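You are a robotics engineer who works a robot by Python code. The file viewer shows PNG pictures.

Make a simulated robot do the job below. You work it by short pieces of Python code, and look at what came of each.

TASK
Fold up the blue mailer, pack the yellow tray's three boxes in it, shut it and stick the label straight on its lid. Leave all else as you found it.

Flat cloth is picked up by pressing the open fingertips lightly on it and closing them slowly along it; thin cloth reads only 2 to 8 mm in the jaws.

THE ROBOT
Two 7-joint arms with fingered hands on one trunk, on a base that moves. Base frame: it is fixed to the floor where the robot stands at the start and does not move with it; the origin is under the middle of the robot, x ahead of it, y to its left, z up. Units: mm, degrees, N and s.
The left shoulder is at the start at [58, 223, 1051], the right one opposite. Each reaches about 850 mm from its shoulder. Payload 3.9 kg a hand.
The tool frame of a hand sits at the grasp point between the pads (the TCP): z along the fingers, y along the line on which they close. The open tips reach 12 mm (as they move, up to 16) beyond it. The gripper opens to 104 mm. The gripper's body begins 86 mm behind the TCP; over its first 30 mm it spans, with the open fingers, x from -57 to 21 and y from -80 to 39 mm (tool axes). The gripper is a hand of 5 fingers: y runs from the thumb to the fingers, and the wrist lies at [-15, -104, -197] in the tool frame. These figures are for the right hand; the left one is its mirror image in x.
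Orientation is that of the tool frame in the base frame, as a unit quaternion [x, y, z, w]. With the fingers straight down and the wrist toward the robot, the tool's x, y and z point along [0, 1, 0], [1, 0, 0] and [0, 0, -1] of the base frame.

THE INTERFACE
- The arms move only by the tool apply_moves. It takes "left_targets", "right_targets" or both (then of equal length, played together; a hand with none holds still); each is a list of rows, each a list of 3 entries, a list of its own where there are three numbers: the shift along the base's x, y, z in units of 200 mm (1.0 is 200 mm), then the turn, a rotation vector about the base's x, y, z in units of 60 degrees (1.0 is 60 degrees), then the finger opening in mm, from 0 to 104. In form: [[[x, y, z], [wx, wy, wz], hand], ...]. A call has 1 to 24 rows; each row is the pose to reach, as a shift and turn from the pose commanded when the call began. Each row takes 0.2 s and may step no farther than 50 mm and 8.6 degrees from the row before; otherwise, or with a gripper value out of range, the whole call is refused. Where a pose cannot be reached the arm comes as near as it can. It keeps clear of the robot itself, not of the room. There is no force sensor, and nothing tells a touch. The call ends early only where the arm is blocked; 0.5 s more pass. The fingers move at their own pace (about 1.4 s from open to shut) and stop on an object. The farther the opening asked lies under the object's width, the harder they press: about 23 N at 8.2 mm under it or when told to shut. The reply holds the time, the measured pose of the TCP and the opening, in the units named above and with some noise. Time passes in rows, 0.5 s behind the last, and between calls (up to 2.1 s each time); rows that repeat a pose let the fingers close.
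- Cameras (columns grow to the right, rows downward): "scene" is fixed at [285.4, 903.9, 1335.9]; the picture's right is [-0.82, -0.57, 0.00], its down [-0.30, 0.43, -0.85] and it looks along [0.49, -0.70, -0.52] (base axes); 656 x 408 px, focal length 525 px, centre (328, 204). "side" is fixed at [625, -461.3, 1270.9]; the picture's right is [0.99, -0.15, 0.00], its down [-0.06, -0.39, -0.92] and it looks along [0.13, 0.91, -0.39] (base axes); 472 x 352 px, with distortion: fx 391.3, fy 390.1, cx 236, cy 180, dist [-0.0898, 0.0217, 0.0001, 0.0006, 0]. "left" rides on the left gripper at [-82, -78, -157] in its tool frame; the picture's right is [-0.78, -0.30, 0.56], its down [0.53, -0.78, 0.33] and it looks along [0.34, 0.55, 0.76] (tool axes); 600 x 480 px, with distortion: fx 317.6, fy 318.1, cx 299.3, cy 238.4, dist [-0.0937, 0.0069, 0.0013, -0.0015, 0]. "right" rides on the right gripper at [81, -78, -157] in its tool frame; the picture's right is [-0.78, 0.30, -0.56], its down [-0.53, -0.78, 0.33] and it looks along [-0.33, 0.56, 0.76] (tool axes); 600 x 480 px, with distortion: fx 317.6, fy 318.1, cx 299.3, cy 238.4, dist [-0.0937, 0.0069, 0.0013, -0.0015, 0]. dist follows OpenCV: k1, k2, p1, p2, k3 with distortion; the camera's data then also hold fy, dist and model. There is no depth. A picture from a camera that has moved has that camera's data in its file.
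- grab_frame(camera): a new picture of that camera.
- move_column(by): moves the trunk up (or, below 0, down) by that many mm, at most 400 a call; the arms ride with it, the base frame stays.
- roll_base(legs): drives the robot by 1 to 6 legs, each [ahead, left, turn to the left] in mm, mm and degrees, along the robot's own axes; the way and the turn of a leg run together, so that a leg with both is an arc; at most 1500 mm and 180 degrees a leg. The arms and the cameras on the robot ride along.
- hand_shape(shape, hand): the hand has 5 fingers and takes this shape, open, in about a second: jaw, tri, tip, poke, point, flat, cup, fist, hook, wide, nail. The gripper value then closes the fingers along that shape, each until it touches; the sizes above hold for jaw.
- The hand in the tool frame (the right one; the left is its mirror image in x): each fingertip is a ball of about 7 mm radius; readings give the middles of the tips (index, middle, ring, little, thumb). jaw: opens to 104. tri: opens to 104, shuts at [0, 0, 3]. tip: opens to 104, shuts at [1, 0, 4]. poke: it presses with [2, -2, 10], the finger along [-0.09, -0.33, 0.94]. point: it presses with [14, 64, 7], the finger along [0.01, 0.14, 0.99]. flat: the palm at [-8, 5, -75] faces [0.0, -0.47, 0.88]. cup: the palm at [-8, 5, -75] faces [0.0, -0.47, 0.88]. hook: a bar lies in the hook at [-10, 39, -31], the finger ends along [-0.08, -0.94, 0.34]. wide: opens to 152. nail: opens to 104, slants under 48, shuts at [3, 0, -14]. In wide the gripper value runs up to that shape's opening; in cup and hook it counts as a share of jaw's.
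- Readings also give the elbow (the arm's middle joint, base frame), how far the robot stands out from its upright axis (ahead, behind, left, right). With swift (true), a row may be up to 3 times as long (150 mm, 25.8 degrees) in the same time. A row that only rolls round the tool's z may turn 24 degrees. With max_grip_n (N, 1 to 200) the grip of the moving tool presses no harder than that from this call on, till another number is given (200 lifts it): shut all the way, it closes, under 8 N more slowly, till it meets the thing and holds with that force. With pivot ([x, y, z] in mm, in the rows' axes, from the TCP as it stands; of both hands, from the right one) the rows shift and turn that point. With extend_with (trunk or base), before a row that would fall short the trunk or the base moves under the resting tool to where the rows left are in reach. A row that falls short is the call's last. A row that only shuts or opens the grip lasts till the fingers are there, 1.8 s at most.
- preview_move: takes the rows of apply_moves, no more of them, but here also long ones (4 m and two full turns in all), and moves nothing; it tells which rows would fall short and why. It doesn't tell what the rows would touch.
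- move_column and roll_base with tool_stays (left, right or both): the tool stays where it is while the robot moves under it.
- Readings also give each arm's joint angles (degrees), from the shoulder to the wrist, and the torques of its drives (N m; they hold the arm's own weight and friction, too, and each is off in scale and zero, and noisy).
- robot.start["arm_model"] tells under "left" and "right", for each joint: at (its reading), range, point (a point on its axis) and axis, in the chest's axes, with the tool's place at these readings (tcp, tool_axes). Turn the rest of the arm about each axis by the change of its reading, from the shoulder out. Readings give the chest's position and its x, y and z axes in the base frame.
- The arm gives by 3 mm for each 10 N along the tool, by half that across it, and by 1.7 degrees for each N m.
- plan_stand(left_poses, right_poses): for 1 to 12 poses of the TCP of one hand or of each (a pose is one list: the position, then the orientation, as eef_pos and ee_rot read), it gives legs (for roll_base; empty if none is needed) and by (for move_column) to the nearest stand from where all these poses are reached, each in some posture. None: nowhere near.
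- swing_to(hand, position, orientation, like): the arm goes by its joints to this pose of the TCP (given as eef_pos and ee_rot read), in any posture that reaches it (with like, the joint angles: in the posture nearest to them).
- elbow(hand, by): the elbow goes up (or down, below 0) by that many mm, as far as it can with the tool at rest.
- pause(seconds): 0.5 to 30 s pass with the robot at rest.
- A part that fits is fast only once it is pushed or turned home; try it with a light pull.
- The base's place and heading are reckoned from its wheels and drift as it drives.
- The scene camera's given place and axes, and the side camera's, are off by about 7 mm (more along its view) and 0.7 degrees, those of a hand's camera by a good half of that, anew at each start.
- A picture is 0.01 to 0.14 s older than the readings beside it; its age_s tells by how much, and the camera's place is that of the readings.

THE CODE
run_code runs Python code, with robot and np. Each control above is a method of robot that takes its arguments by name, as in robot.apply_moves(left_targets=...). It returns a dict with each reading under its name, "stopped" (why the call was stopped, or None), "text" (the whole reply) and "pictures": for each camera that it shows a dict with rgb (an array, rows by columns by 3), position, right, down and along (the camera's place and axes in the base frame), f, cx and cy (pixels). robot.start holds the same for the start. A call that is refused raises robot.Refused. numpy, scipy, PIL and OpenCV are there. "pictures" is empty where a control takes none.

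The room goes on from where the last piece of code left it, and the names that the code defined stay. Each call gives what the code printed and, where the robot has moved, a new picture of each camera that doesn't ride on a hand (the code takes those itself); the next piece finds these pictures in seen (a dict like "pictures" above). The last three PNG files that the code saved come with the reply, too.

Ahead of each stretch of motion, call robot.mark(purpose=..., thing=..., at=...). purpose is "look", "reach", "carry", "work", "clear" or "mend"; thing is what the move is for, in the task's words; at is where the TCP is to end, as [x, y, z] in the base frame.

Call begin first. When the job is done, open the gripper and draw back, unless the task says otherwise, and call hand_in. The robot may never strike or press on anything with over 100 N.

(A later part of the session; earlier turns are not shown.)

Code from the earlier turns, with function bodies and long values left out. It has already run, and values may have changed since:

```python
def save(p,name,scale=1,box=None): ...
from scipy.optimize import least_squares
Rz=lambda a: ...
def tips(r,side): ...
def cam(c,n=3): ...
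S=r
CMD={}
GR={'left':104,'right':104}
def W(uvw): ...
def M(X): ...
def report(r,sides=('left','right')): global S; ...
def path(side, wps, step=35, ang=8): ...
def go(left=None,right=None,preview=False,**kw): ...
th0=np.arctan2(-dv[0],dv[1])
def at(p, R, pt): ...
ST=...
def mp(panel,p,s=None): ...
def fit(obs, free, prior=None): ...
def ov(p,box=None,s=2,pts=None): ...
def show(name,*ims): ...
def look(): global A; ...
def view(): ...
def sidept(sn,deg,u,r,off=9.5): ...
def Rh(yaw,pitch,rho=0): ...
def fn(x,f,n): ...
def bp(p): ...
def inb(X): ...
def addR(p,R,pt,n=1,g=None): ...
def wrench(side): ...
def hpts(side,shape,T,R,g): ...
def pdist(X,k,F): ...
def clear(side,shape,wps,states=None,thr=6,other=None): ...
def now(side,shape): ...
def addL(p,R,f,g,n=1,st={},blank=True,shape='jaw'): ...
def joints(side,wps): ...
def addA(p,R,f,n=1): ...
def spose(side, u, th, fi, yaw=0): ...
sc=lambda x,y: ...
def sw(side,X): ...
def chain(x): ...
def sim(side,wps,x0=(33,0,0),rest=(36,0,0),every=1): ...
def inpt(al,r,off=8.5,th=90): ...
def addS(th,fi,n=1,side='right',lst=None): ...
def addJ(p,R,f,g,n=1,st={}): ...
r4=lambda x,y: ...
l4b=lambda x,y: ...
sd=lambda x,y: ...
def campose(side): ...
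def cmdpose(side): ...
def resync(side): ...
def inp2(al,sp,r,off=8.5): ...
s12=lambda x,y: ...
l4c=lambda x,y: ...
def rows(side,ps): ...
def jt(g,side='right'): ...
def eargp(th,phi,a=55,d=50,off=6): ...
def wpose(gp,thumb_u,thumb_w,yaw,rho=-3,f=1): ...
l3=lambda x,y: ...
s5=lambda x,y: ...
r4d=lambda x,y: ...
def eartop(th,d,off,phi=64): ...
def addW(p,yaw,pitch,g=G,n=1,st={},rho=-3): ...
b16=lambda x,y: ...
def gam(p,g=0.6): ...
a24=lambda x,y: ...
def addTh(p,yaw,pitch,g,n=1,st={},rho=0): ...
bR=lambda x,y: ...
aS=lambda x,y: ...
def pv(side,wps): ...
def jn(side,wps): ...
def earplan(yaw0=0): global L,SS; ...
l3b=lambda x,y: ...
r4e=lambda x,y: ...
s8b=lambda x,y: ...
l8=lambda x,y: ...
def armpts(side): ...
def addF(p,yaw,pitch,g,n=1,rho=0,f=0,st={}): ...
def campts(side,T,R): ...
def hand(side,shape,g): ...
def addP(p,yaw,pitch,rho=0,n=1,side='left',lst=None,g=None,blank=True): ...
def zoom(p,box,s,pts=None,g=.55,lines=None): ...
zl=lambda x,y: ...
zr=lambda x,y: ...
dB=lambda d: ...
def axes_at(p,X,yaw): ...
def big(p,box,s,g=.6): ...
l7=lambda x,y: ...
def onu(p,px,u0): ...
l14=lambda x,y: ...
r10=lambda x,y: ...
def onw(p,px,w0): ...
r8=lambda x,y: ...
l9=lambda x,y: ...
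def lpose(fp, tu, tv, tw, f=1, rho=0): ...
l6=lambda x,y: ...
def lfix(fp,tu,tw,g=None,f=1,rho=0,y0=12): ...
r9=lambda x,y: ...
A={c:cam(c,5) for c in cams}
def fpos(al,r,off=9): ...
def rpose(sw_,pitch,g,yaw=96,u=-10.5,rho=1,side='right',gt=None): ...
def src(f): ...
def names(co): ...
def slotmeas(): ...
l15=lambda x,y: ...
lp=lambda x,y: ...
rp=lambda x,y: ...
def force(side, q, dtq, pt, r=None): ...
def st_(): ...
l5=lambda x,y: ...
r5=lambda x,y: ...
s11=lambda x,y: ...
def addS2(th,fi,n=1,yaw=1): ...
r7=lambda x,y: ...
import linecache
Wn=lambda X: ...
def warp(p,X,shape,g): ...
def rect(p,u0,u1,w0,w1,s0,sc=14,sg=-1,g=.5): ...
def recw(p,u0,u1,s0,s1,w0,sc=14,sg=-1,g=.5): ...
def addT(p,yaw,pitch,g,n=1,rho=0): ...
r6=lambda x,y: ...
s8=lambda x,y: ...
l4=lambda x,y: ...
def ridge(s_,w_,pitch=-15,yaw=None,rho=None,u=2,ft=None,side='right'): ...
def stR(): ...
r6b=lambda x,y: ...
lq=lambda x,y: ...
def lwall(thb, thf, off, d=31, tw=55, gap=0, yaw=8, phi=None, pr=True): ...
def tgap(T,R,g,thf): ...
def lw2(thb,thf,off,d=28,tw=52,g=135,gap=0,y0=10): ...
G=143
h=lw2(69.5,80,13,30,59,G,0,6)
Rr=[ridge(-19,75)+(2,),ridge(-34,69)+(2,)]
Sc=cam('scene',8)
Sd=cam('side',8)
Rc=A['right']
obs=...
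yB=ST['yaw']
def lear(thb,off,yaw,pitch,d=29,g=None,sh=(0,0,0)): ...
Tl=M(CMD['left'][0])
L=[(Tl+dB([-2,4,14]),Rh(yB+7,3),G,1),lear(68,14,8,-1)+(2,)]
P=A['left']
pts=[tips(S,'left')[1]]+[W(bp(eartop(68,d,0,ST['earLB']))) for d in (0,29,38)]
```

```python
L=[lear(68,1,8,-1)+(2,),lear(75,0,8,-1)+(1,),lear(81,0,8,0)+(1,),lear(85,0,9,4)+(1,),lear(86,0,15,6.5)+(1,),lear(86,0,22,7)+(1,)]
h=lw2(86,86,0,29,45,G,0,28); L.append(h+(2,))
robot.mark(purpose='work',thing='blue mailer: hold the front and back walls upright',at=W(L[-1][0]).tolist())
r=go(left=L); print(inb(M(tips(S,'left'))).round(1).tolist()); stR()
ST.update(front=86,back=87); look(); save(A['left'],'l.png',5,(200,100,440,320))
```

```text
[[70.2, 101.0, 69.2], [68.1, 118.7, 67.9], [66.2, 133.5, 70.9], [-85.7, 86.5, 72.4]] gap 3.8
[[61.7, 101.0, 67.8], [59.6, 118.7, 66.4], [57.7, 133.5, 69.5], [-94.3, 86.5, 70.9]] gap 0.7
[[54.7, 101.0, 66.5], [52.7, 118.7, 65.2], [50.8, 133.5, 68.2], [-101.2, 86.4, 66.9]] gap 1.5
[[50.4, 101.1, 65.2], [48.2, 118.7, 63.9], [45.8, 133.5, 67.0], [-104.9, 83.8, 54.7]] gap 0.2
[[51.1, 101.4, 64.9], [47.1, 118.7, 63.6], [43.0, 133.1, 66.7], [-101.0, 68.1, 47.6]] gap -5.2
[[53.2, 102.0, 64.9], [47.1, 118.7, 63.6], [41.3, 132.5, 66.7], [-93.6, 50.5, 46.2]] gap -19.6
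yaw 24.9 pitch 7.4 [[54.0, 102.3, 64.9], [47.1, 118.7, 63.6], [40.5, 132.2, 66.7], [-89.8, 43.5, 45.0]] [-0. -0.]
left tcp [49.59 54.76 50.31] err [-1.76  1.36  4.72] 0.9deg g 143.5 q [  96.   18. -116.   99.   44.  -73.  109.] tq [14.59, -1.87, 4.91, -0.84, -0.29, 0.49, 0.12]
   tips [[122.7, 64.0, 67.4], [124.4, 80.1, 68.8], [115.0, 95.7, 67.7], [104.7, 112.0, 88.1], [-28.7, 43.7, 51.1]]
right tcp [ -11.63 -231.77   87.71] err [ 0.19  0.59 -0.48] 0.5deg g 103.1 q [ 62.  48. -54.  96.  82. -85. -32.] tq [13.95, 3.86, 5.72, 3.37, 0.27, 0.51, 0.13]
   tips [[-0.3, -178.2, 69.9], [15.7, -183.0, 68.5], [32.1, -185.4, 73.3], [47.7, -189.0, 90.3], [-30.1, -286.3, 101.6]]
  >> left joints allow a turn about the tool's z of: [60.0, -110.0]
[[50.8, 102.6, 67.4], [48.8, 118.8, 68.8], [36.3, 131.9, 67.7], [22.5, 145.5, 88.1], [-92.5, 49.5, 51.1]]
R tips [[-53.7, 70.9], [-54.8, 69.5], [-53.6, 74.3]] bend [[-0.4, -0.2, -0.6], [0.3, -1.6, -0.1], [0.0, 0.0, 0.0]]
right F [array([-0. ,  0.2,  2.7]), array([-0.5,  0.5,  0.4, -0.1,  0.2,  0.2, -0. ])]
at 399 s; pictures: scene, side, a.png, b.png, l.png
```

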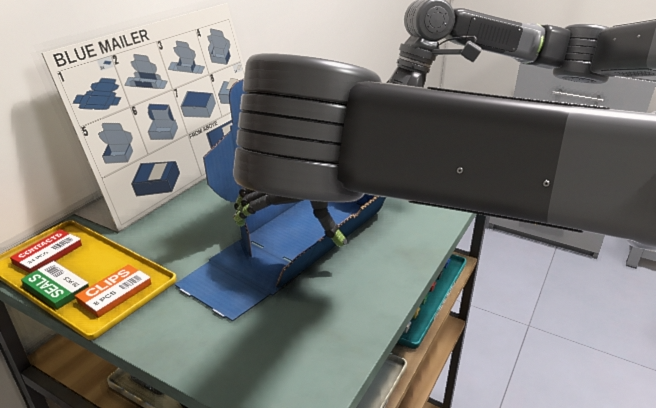

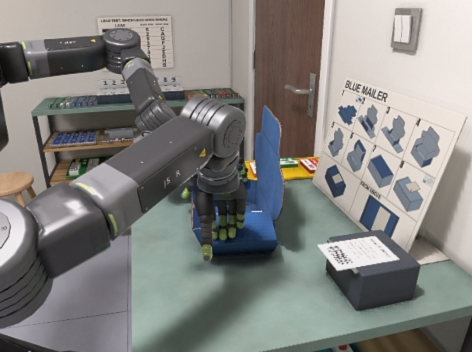

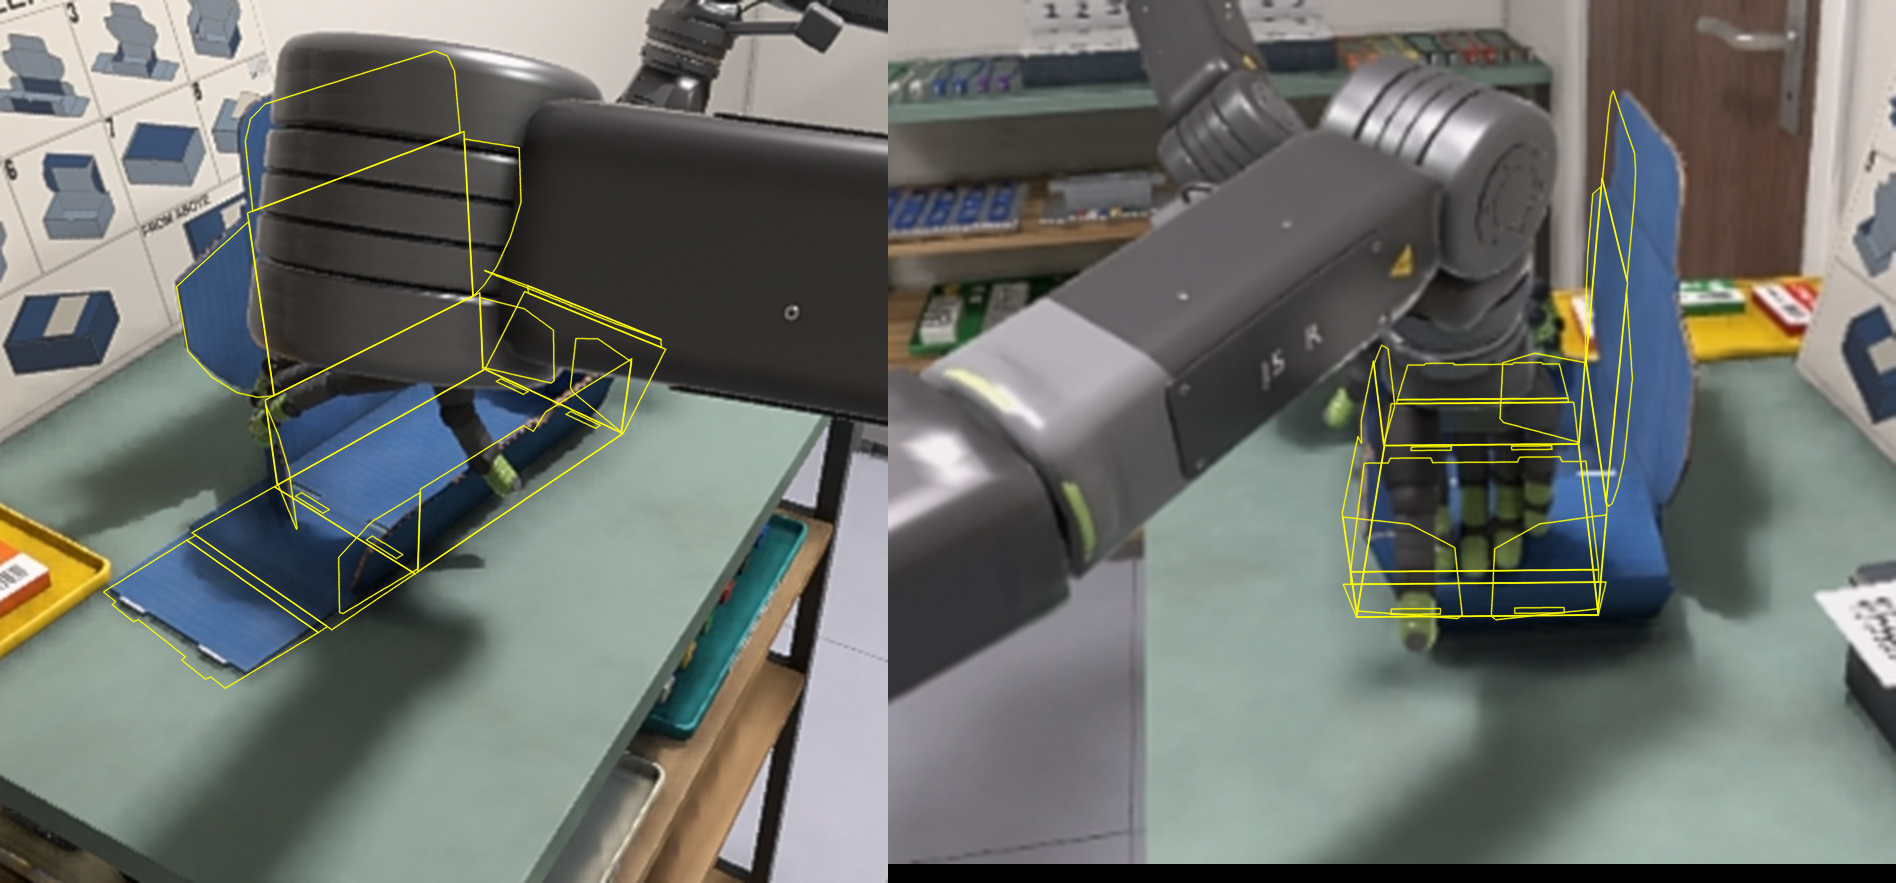

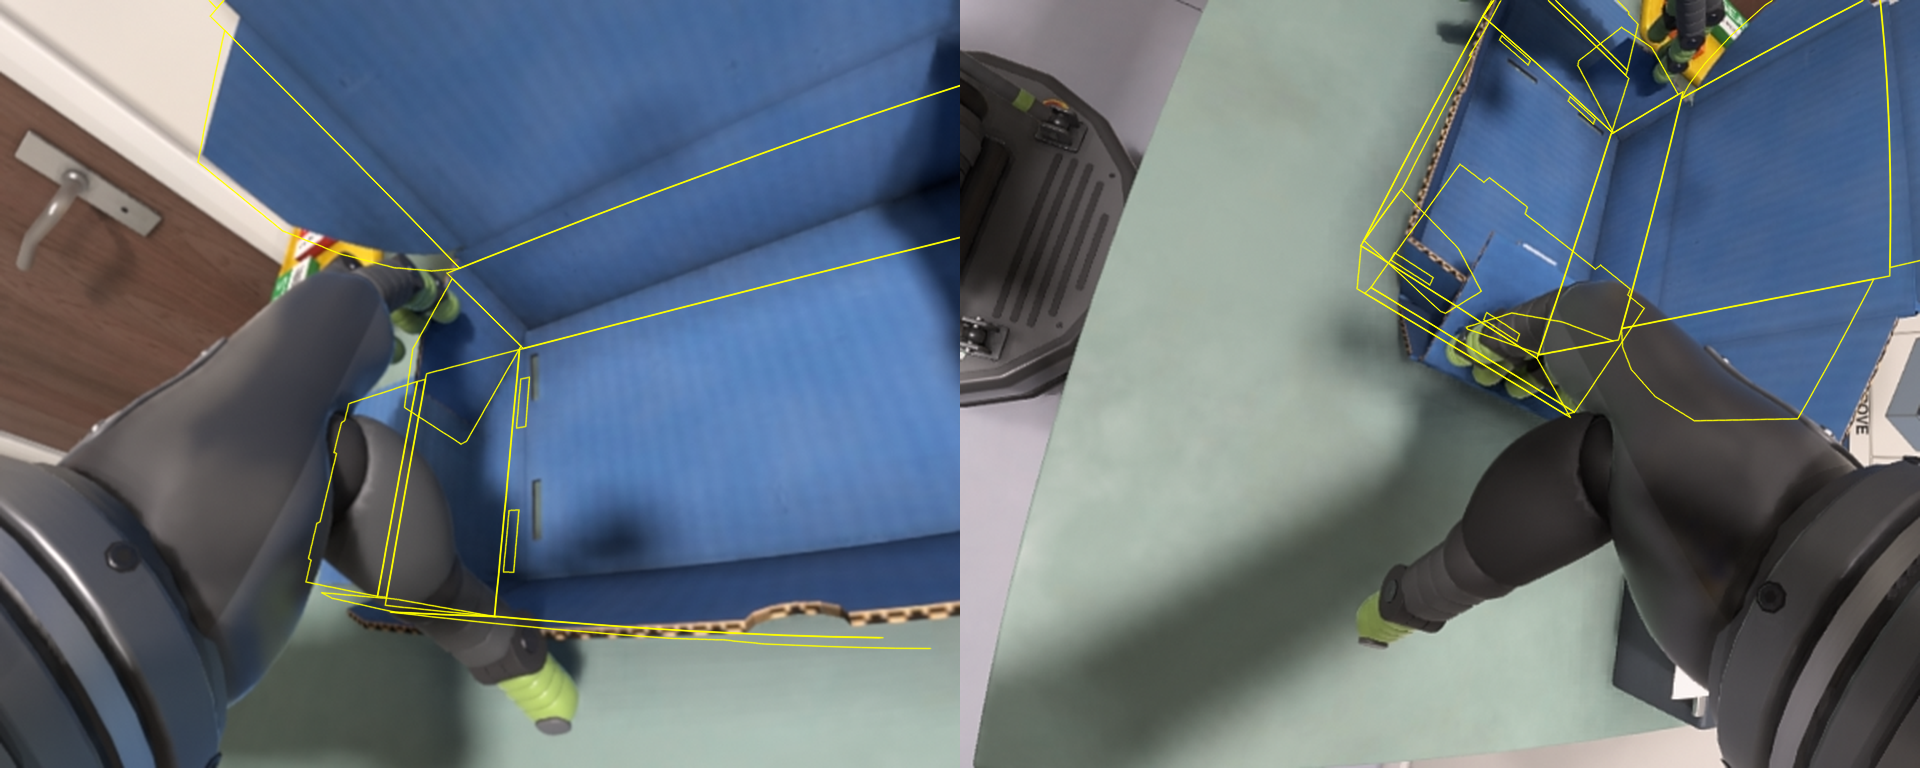

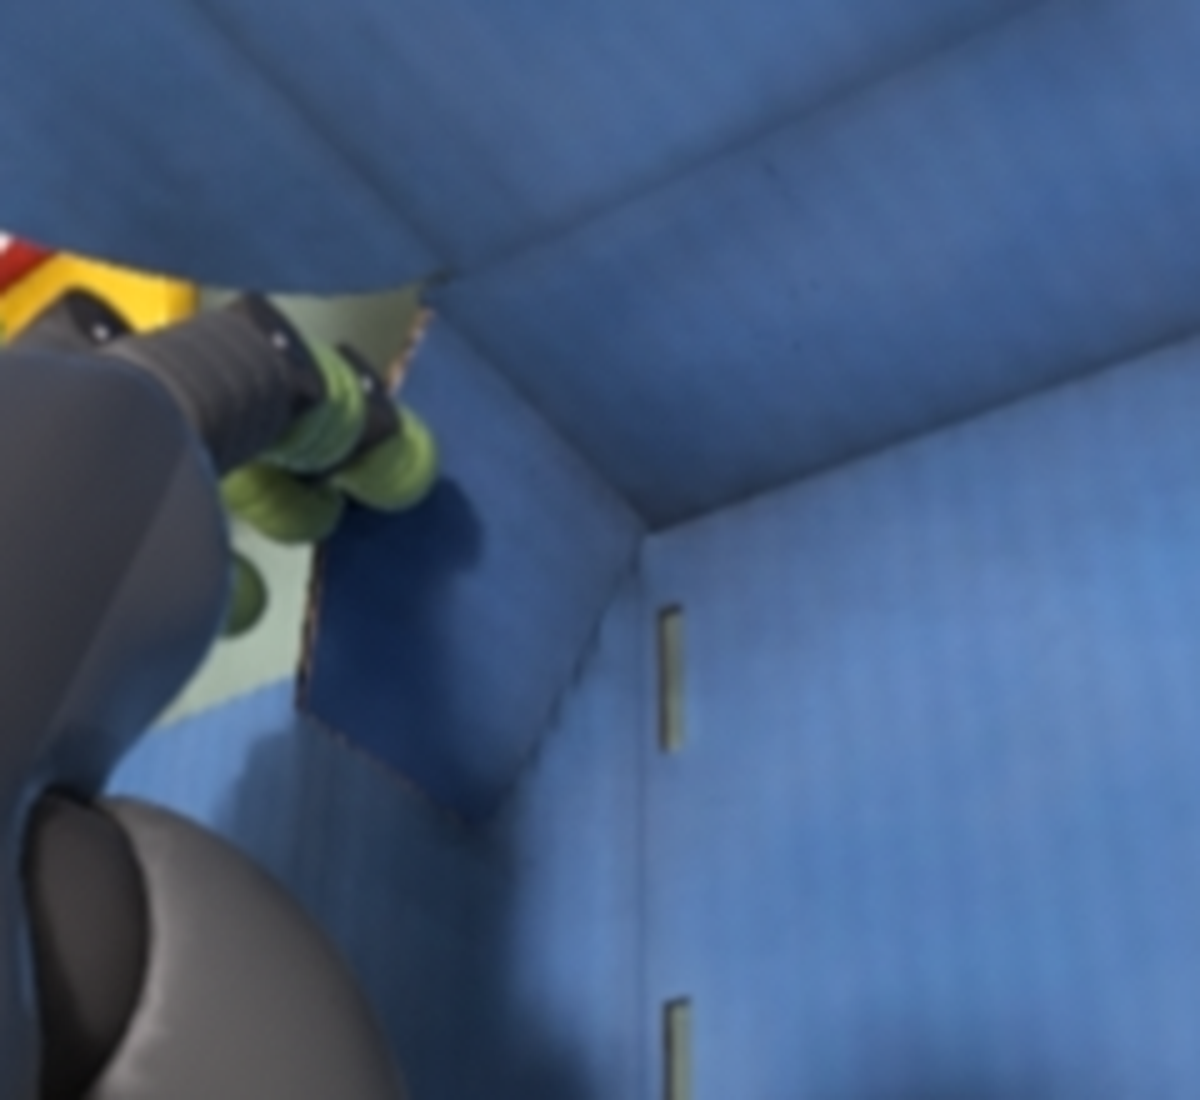

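```python
P=A['left']; Sc=A['scene']; Sd=A['side']; Rc=A['right']
ST.update(u=68,v=-30,yaw=-6,front=73,back=89,outR=45,spR=50,inR=60)
obs=[(P,l5(428,312),'earLB',(131.5,104.5,-1)),(P,l5(300,705),'earLB',(116.5,166.7,-1)),(P,l5(470,822),'earLB',(73,166.7,-1)),
(P,l5(648,530),'base',(67,106)),(P,l5(670,607),'base',(49,102)),(P,l5(670,752),'base',(21,102)),(P,l5(678,1000),'base',(-21,102)),(P,b16(537,539),'base',(-49,102)),(P,l5(452,275),'back',(135.5,97)),(P,b16(200,157),'dustL',(236,155.3)),(P,b16(750,622),'front',(-134,11,-1)),(P,b16(848,617),'front',(-134,-11,-1)),
(Rc,bR(1410,235),'front',(-134,-104.5,-1)),(Sc,a24(112,590),'inL',(60,248)),(Sc,a24(250,671),'inL',(-60,248)),(Rc,bR(1492,229),'inR',(-60,-248,-1)),(Rc,bR(1524,244),'inR',(-46,-251,-1)),(Rc,bR(1408,358),'outR',(-68,-176,-1)),(Sd,aS(1672,590),'outR',(68,-176,-1)),(Sd,aS(1613,473),'inR',(46,-251,-1)),(Sd,aS(1657,613),'base',(68,-107,-2))]
fit(obs,['u','v','yaw','front','back','earLB','lid','inR','outR']); yB=ST['yaw']
X=inb(M(tips(S,'left'))); print(X.round(1).tolist()); stR(); print(inb(M(tips(S,'right')))[:,0],'flap corner',mp('inL',(60,248)))
print([eartop(ST['back'],d,7,ST['earLB']).round(1) for d in (24,30,38)])
view()
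```

```text
{'u': 70.5, 'v': -38.8, 'yaw': -7.5, 'front': 71.1, 'back': 89.3, 'earLB': 57.8, 'lid': 0.1, 'inR': 60.9, 'outR': 46.7} res [[1.3, -0.5], [-0.2, 0.9], [0.1, -0.6], [0.2, 0.1], [0.0, 0.3], [0.5, 0.3], [-0.4, 0.5], [-0.2, 1.2], [2.1, -0.2], [0.5, 0.3], [-3.7, 1.1], [0.8, -0.2], [1.0, 0.7], [-0.9, -0.8], [-1.4, 0.8], [1.9, 2.2], [-1.4, -1.6], [0.6, 0.5], [1.2, -0.7], [0.6, 0.1], [-0.7, 1.7]]
[[38.3, 108.7, 67.4], [37.8, 125.0, 68.8], [26.5, 139.2, 67.7], [14.1, 154.0, 88.1], [-109.2, 68.8, 51.1]]
R tips [[-40.4, 70.9], [-43.1, 69.5], [-43.4, 74.3]] bend [[-0.4, -0.2, -0.6], [0.3, -1.6, -0.1], [0.0, 0.0, 0.0]]
right F [array([-0. ,  0.2,  2.7]), array([-0.5,  0.5,  0.4, -0.1,  0.2,  0.2, -0. ])]
[-51.93 -35.43 -18.84  -2.94 -67.29] flap corner [162.46 199.2    0.  ]
[array([ 49.1, 118.1,  69.5]), array([ 44. , 121.3,  69.2]), array([ 37.2, 125.6,  68.9])]
at 399 s; pictures: a.png, b.png
```

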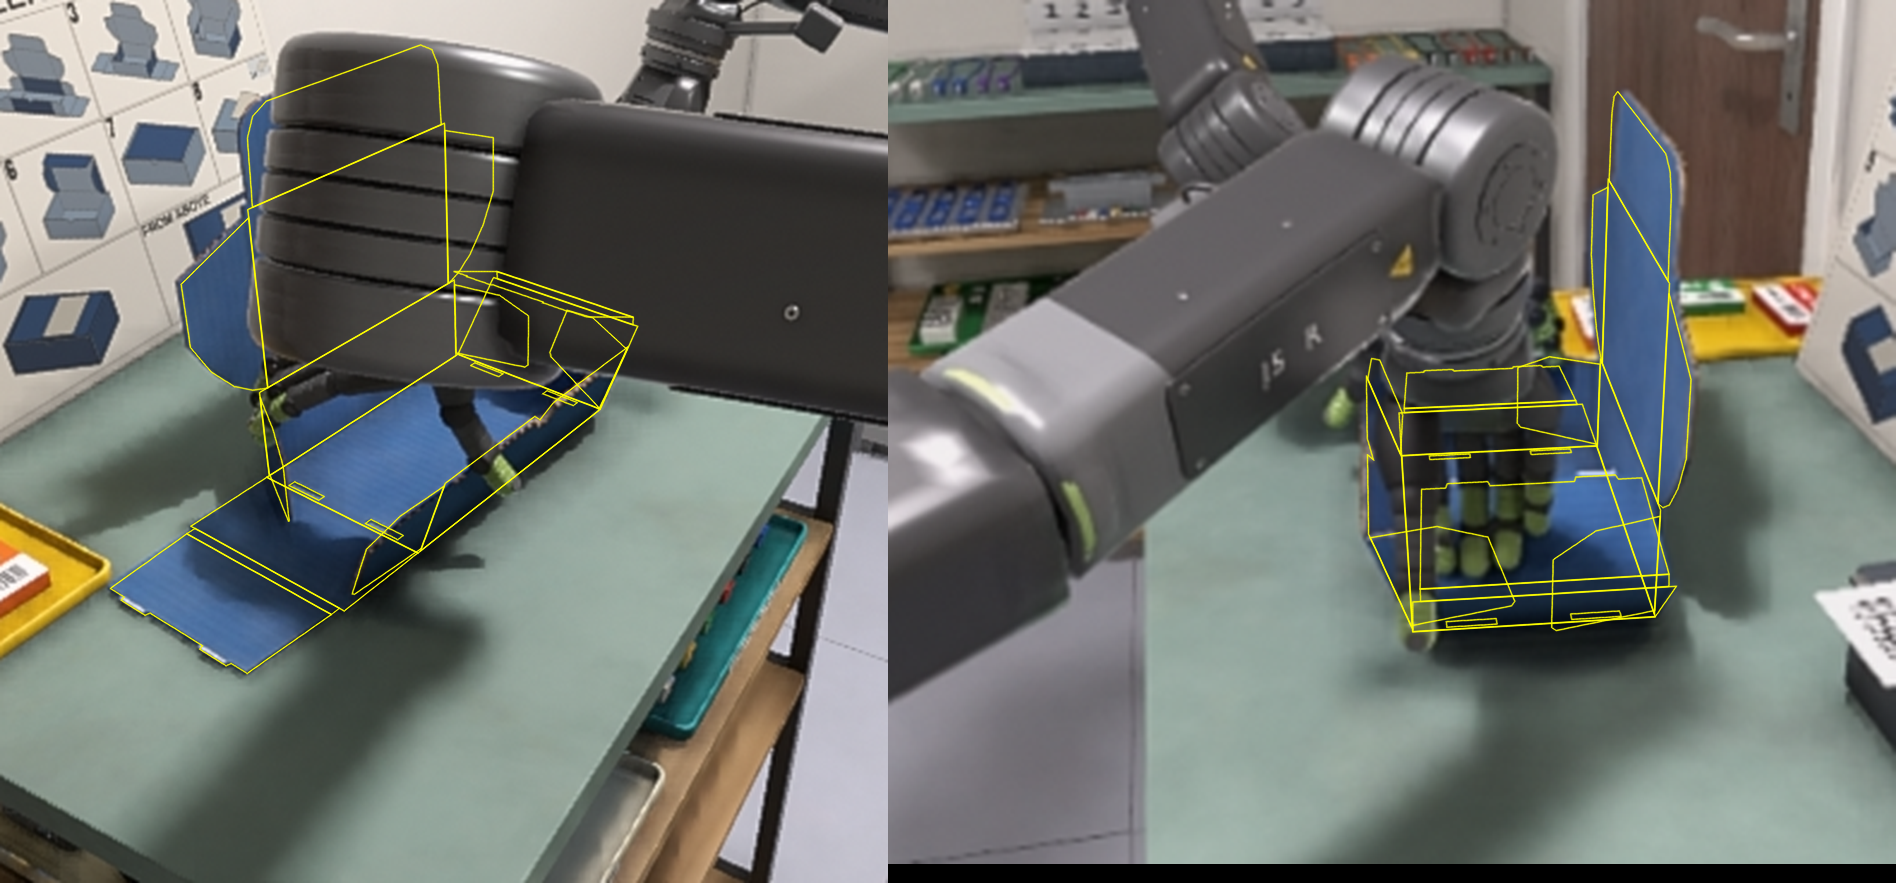

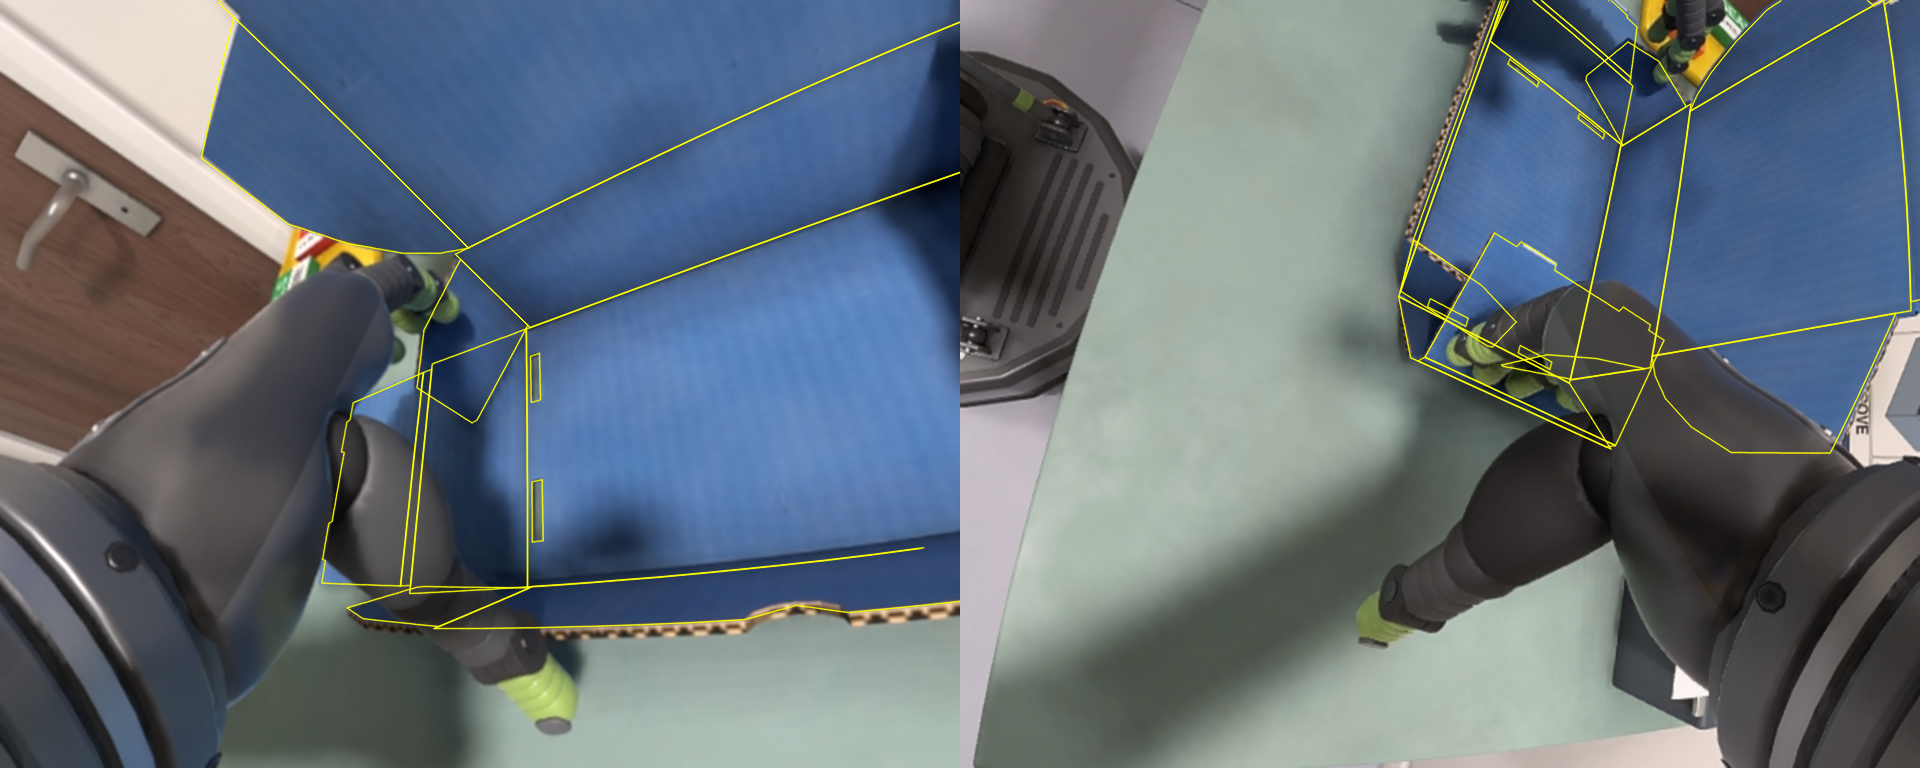

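```python
Tl,Rl=CMD['left']; FP=inb(M(Tl+Rl@jt(143,'left')[1]))[0]; print('commanded finger',FP)
def lw3(thf,tw,yaw,gap=0,fp=None,g=None):
    fp=FP if fp is None else fp
    def mk(x):
        R=Rh(yB+yaw,x[1]); t=jt(g or x[0],'left'); T=at(bp(fp),R,t[1]); return T,R,inb(T+t@(Rz(th0).T@R).T)
    def f(x):
        T,R,X=mk(x); return [0 if g else tgap(T,R,x[0],thf)-gap,X[4,2]-tw]
    x=least_squares(f,[135,5],bounds=([60,-20],[152,40]),diff_step=1e-3).x; T,R,X=mk(x)
    print('g %.1f pitch %.1f'%(g or x[0],x[1]),X[[1,4]].round(1).tolist(),'gap %.1f'%tgap(T,R,g or x[0],thf)); return T,R,float(g or x[0])
hs=[lw3(70,45,11,g=143),lw3(73,47,11),lw3(78,50,11),lw3(83,52,11),lw3(87,53,11)]
U=-2; Rr=[]
Rr+=[rpose([-38,92],-12,104,yaw=88,u=-22,rho=0)+(1,),rpose([5,108],0,104,yaw=91,u=-6,rho=0)+(2,)]
addS2((-66,48),(49,82),2,yaw=2)
clear('right','jaw',Rr,None,thr=8,other=armpts('left')); go(right=Rr,preview=True)
```

```text
commanded finger [ 36.1  125.03  63.59]
g 143.0 pitch 7.4 [[36.1, 125.0, 63.6], [-114.8, 85.0, 45.0]] gap 7.7
g 128.0 pitch 7.4 [[36.1, 125.0, 63.6], [-100.6, 87.6, 47.0]] gap 0.0
g 120.8 pitch 6.6 [[36.1, 125.0, 63.6], [-94.0, 88.8, 50.0]] gap 0.0
g 113.8 pitch 6.0 [[36.1, 125.0, 63.6], [-87.5, 89.9, 52.0]] gap 0.0
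g 108.7 pitch 5.8 [[36.1, 125.0, 63.6], [-82.7, 90.8, 53.0]] gap 0.0
g 104 f [-38  92] tips [[-37.6, 93.5], [-38.4, 92.5], [-37.2, 96.2], [-153.9, 119.2]]
g 104 f [  5 108] tips [[4.9, 109.5], [5.1, 108.5], [6.4, 112.5], [-114.0, 110.5]]
104.0 [[47.6, 83.7], [48.4, 82.7], [48.8, 86.9], [-66.0, 49.0]]
0 wp 0 {'inR': (3.4, 'i2')}
1 wp 0 {}
2 wp 1 {}
3 wp 1 {}
4 wp 2 {}
5 wp 2 {}
6 wp 2 {}
7 rows: every row is in reach
right fingertips at the last pose, as now bent (base frame): [[725.0, 230.0, 904.0], [742.0, 231.0, 904.0], [758.0, 231.0, 908.0], [774.0, 223.0, 924.0], [730.0, 119.0, 871.0]]
at 399 s; pictures: scene, side
```

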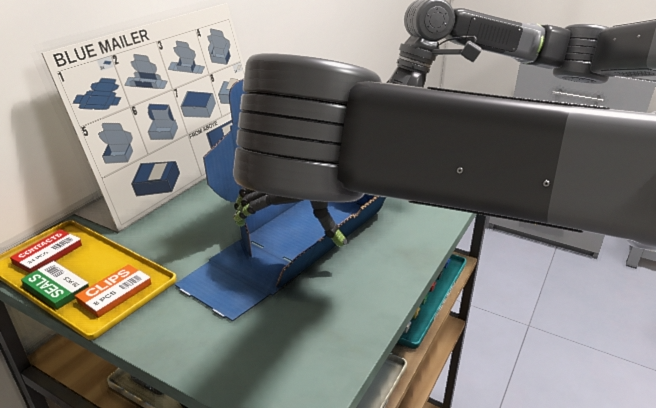

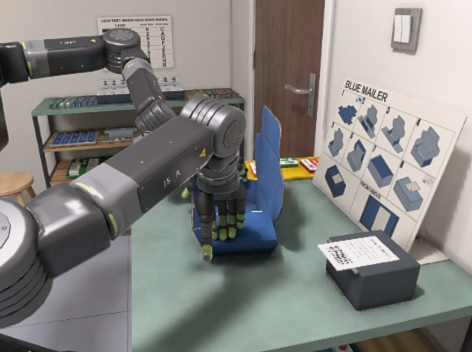

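```python
def lagged(side,wps):
    ps_=path(side,wps); gs=[GR[side]]+[p_[2] for p_ in ps_]
    return [(M(p_[0]),p_[1],g_,1) for p_,g_ in zip(ps_,gs)]+[(None,None,gs[-1],1)]
L=lagged('left',[hs[0]+(2,),hs[1]+(3,),hs[2]+(2,),hs[3]+(2,),hs[4]+(1,)]); print([round(l[2],1) for l in L])
robot.mark(purpose='work',thing='blue mailer: hold the front and back walls upright',at=W(L[-2][0]).tolist())
r=go(left=L,right=Rr); print(inb(M(tips(S,'left'))).round(1).tolist(),S['left_fingertips'])
ST.update(front=85,outR=52,spR=45,inR=55); look()
```

```text
[143.0, 143.0, 143.0, 138.0, 133.0, 128.0, 124.4, 120.8, 117.3, 113.8, 108.7]
left tcp [61.06 65.72 62.21] err [-1.18  0.03  1.71] 0.6deg g 119.7 q [  98.   23. -116.  100.   44.  -66.  100.] tq [18.24, -0.17, 6.2, -1.35, -0.68, -0.06, -0.2]
   tips [[119.2, 63.3, 67.3], [125.5, 80.0, 71.3], [122.4, 97.2, 70.3], [116.5, 113.2, 90.6], [10.8, 62.0, 55.1]]
right tcp [  52.   -153.1    67.71] err [ 0.69  0.57 -0.17] 0.3deg g 103.1 q [ 54.  35. -42.  71. 102. -76. -67.] tq [16.32, 4.27, 4.92, 4.63, 0.83, 0.4, 0.11]
   tips [[51.4, -97.3, 82.1], [68.2, -97.4, 81.2], [84.5, -99.6, 86.4], [99.7, -109.0, 101.3], [46.0, -208.8, 48.4]]
  >> left joints allow a turn about the tool's z of: [50.0, -140.0]
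  >> right joints allow a turn about the tool's z of: [220.0, -100.0]
[[34.9, 107.6, 67.3], [39.0, 125.0, 71.3], [33.6, 141.6, 70.3], [25.7, 156.8, 90.6], [-72.4, 92.1, 55.1]] [[-6.4, 58.0, 1.2], [9.8, 65.9, -2.1], [27.2, 63.8, -1.4], [43.5, 61.3, -22.2], [-0.3, -50.9, 1.7]]
at 404 s; pictures: scene, side, a.png, b.png
```

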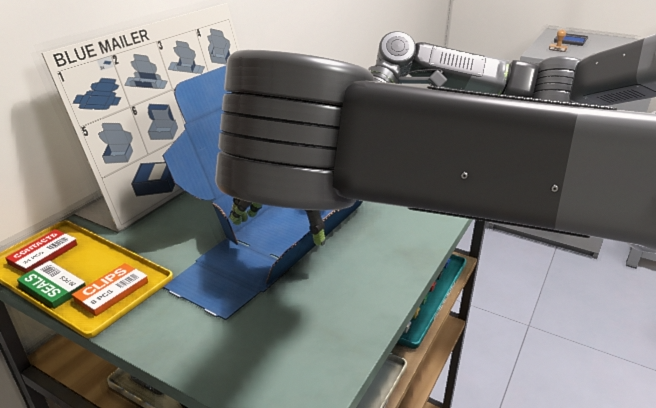

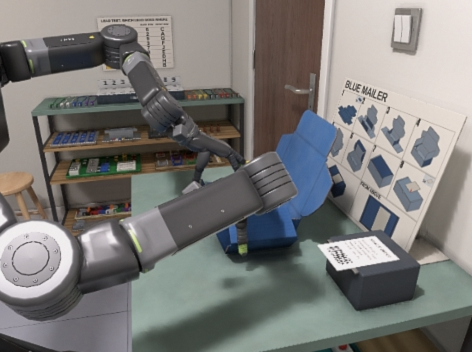

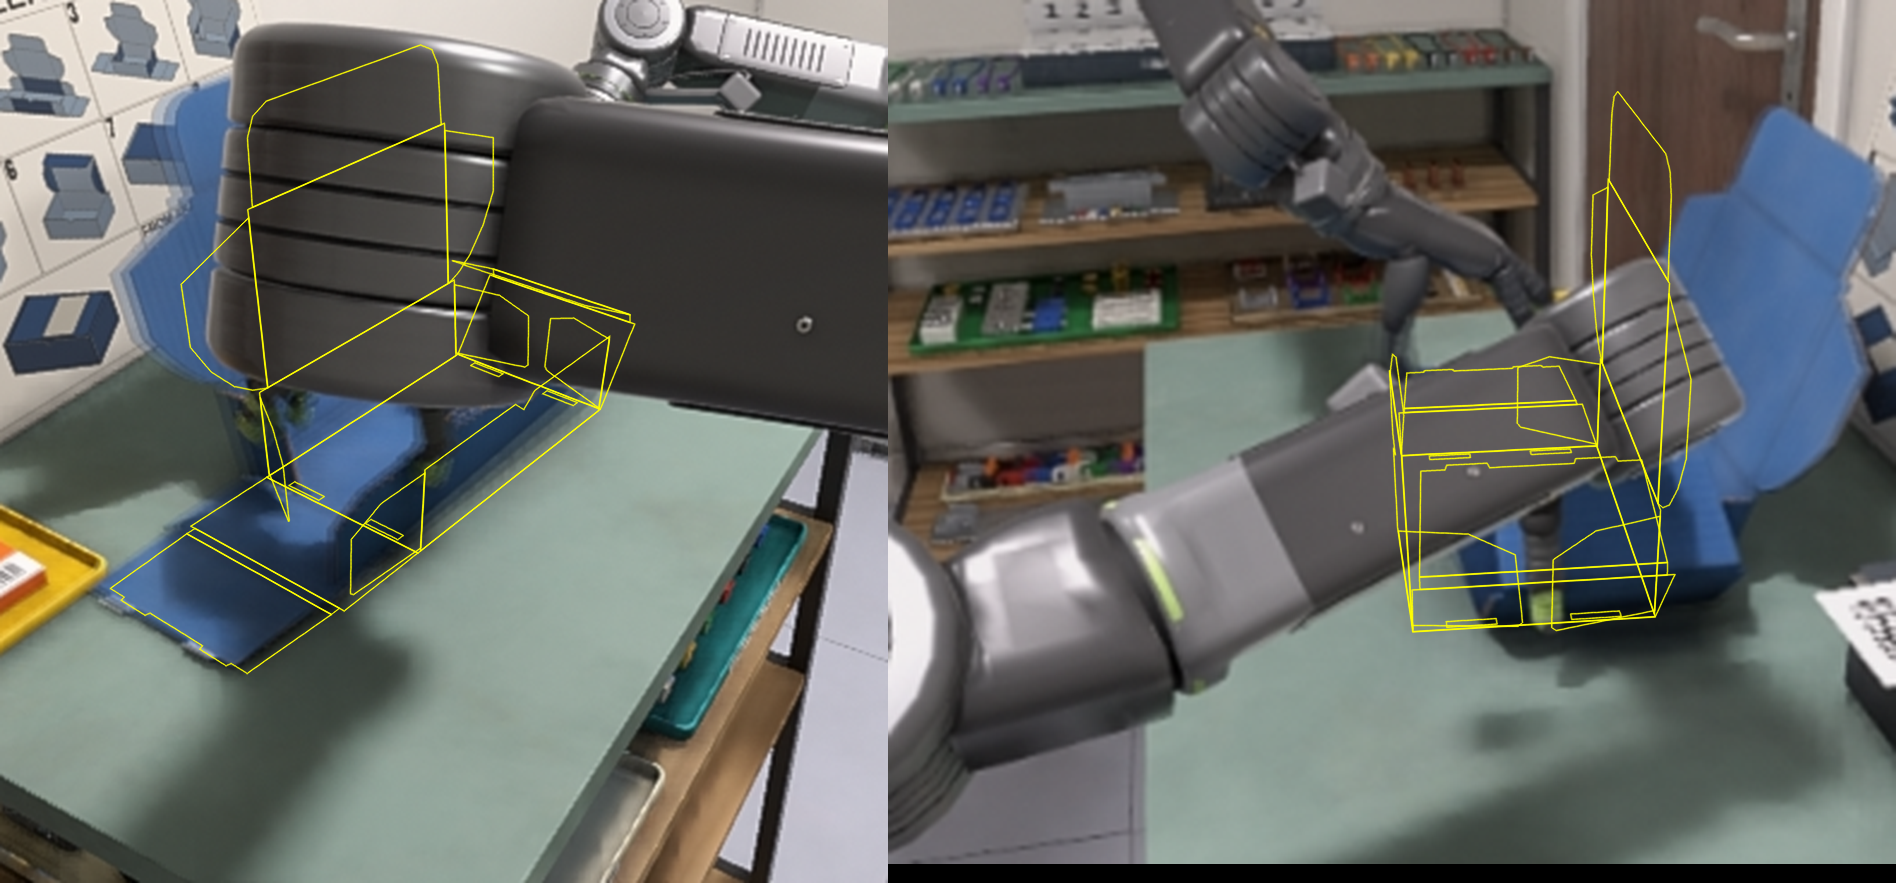

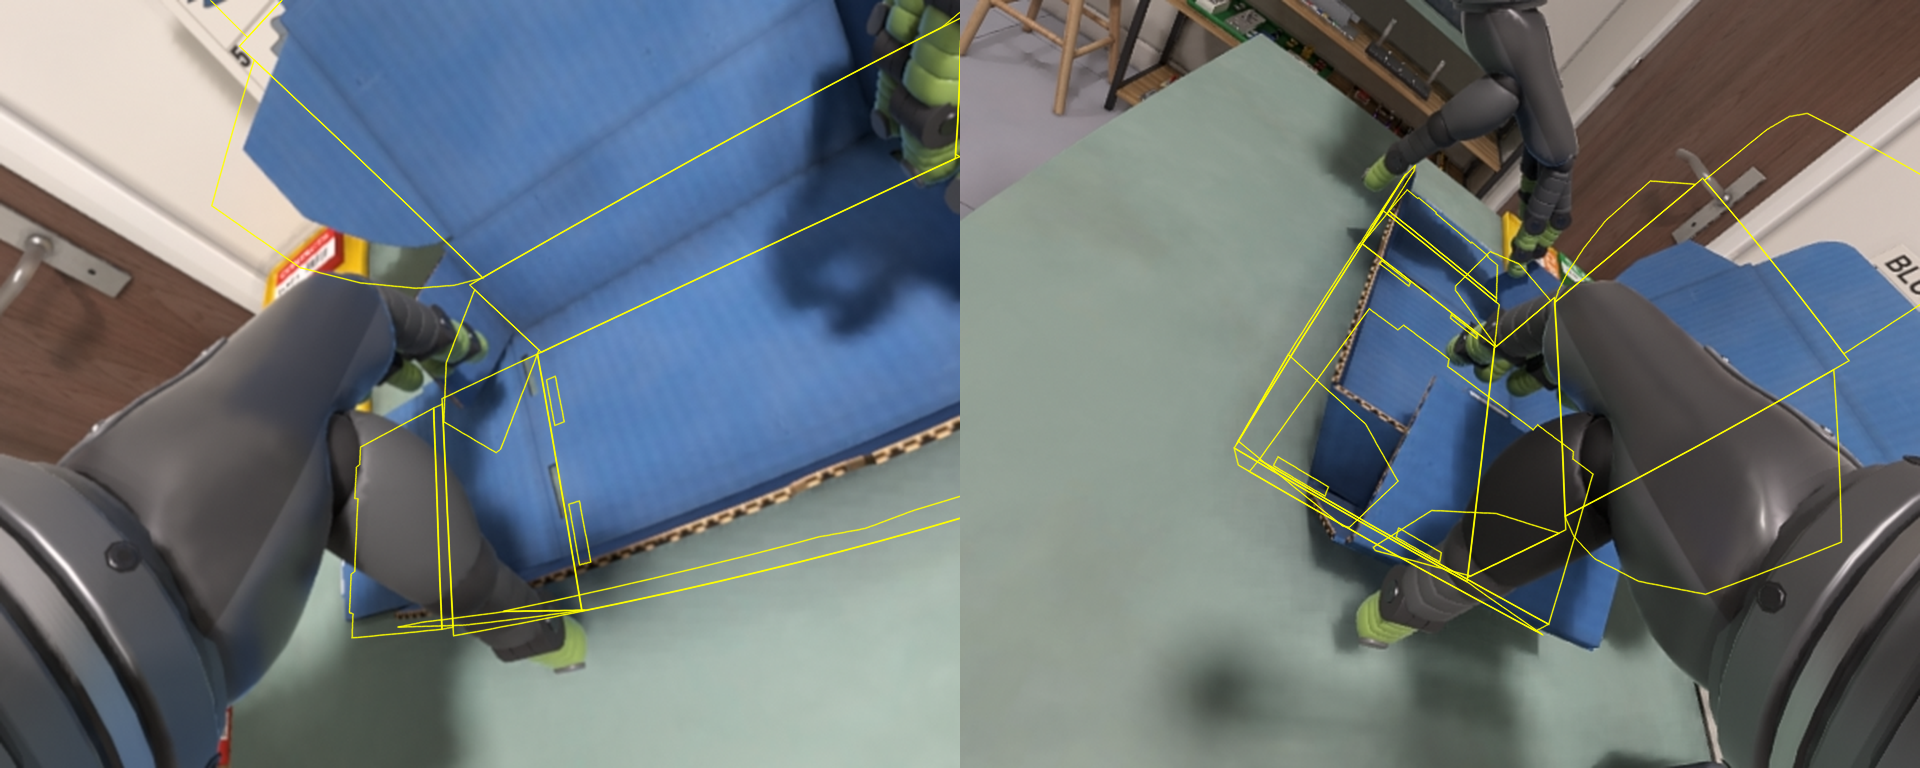

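```python
r=robot.grab_frame(camera='scene'); report(r)
look()
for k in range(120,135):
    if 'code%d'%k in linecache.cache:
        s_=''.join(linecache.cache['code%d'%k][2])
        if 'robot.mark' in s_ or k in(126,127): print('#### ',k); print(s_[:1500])
```

```text
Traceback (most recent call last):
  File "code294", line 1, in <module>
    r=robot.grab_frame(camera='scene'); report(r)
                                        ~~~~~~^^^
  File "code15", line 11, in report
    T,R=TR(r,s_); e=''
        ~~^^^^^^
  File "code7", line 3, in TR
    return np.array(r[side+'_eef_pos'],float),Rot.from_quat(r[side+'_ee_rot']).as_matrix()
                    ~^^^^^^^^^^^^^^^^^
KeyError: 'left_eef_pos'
at 404 s; pictures: none, as the robot has not moved
```

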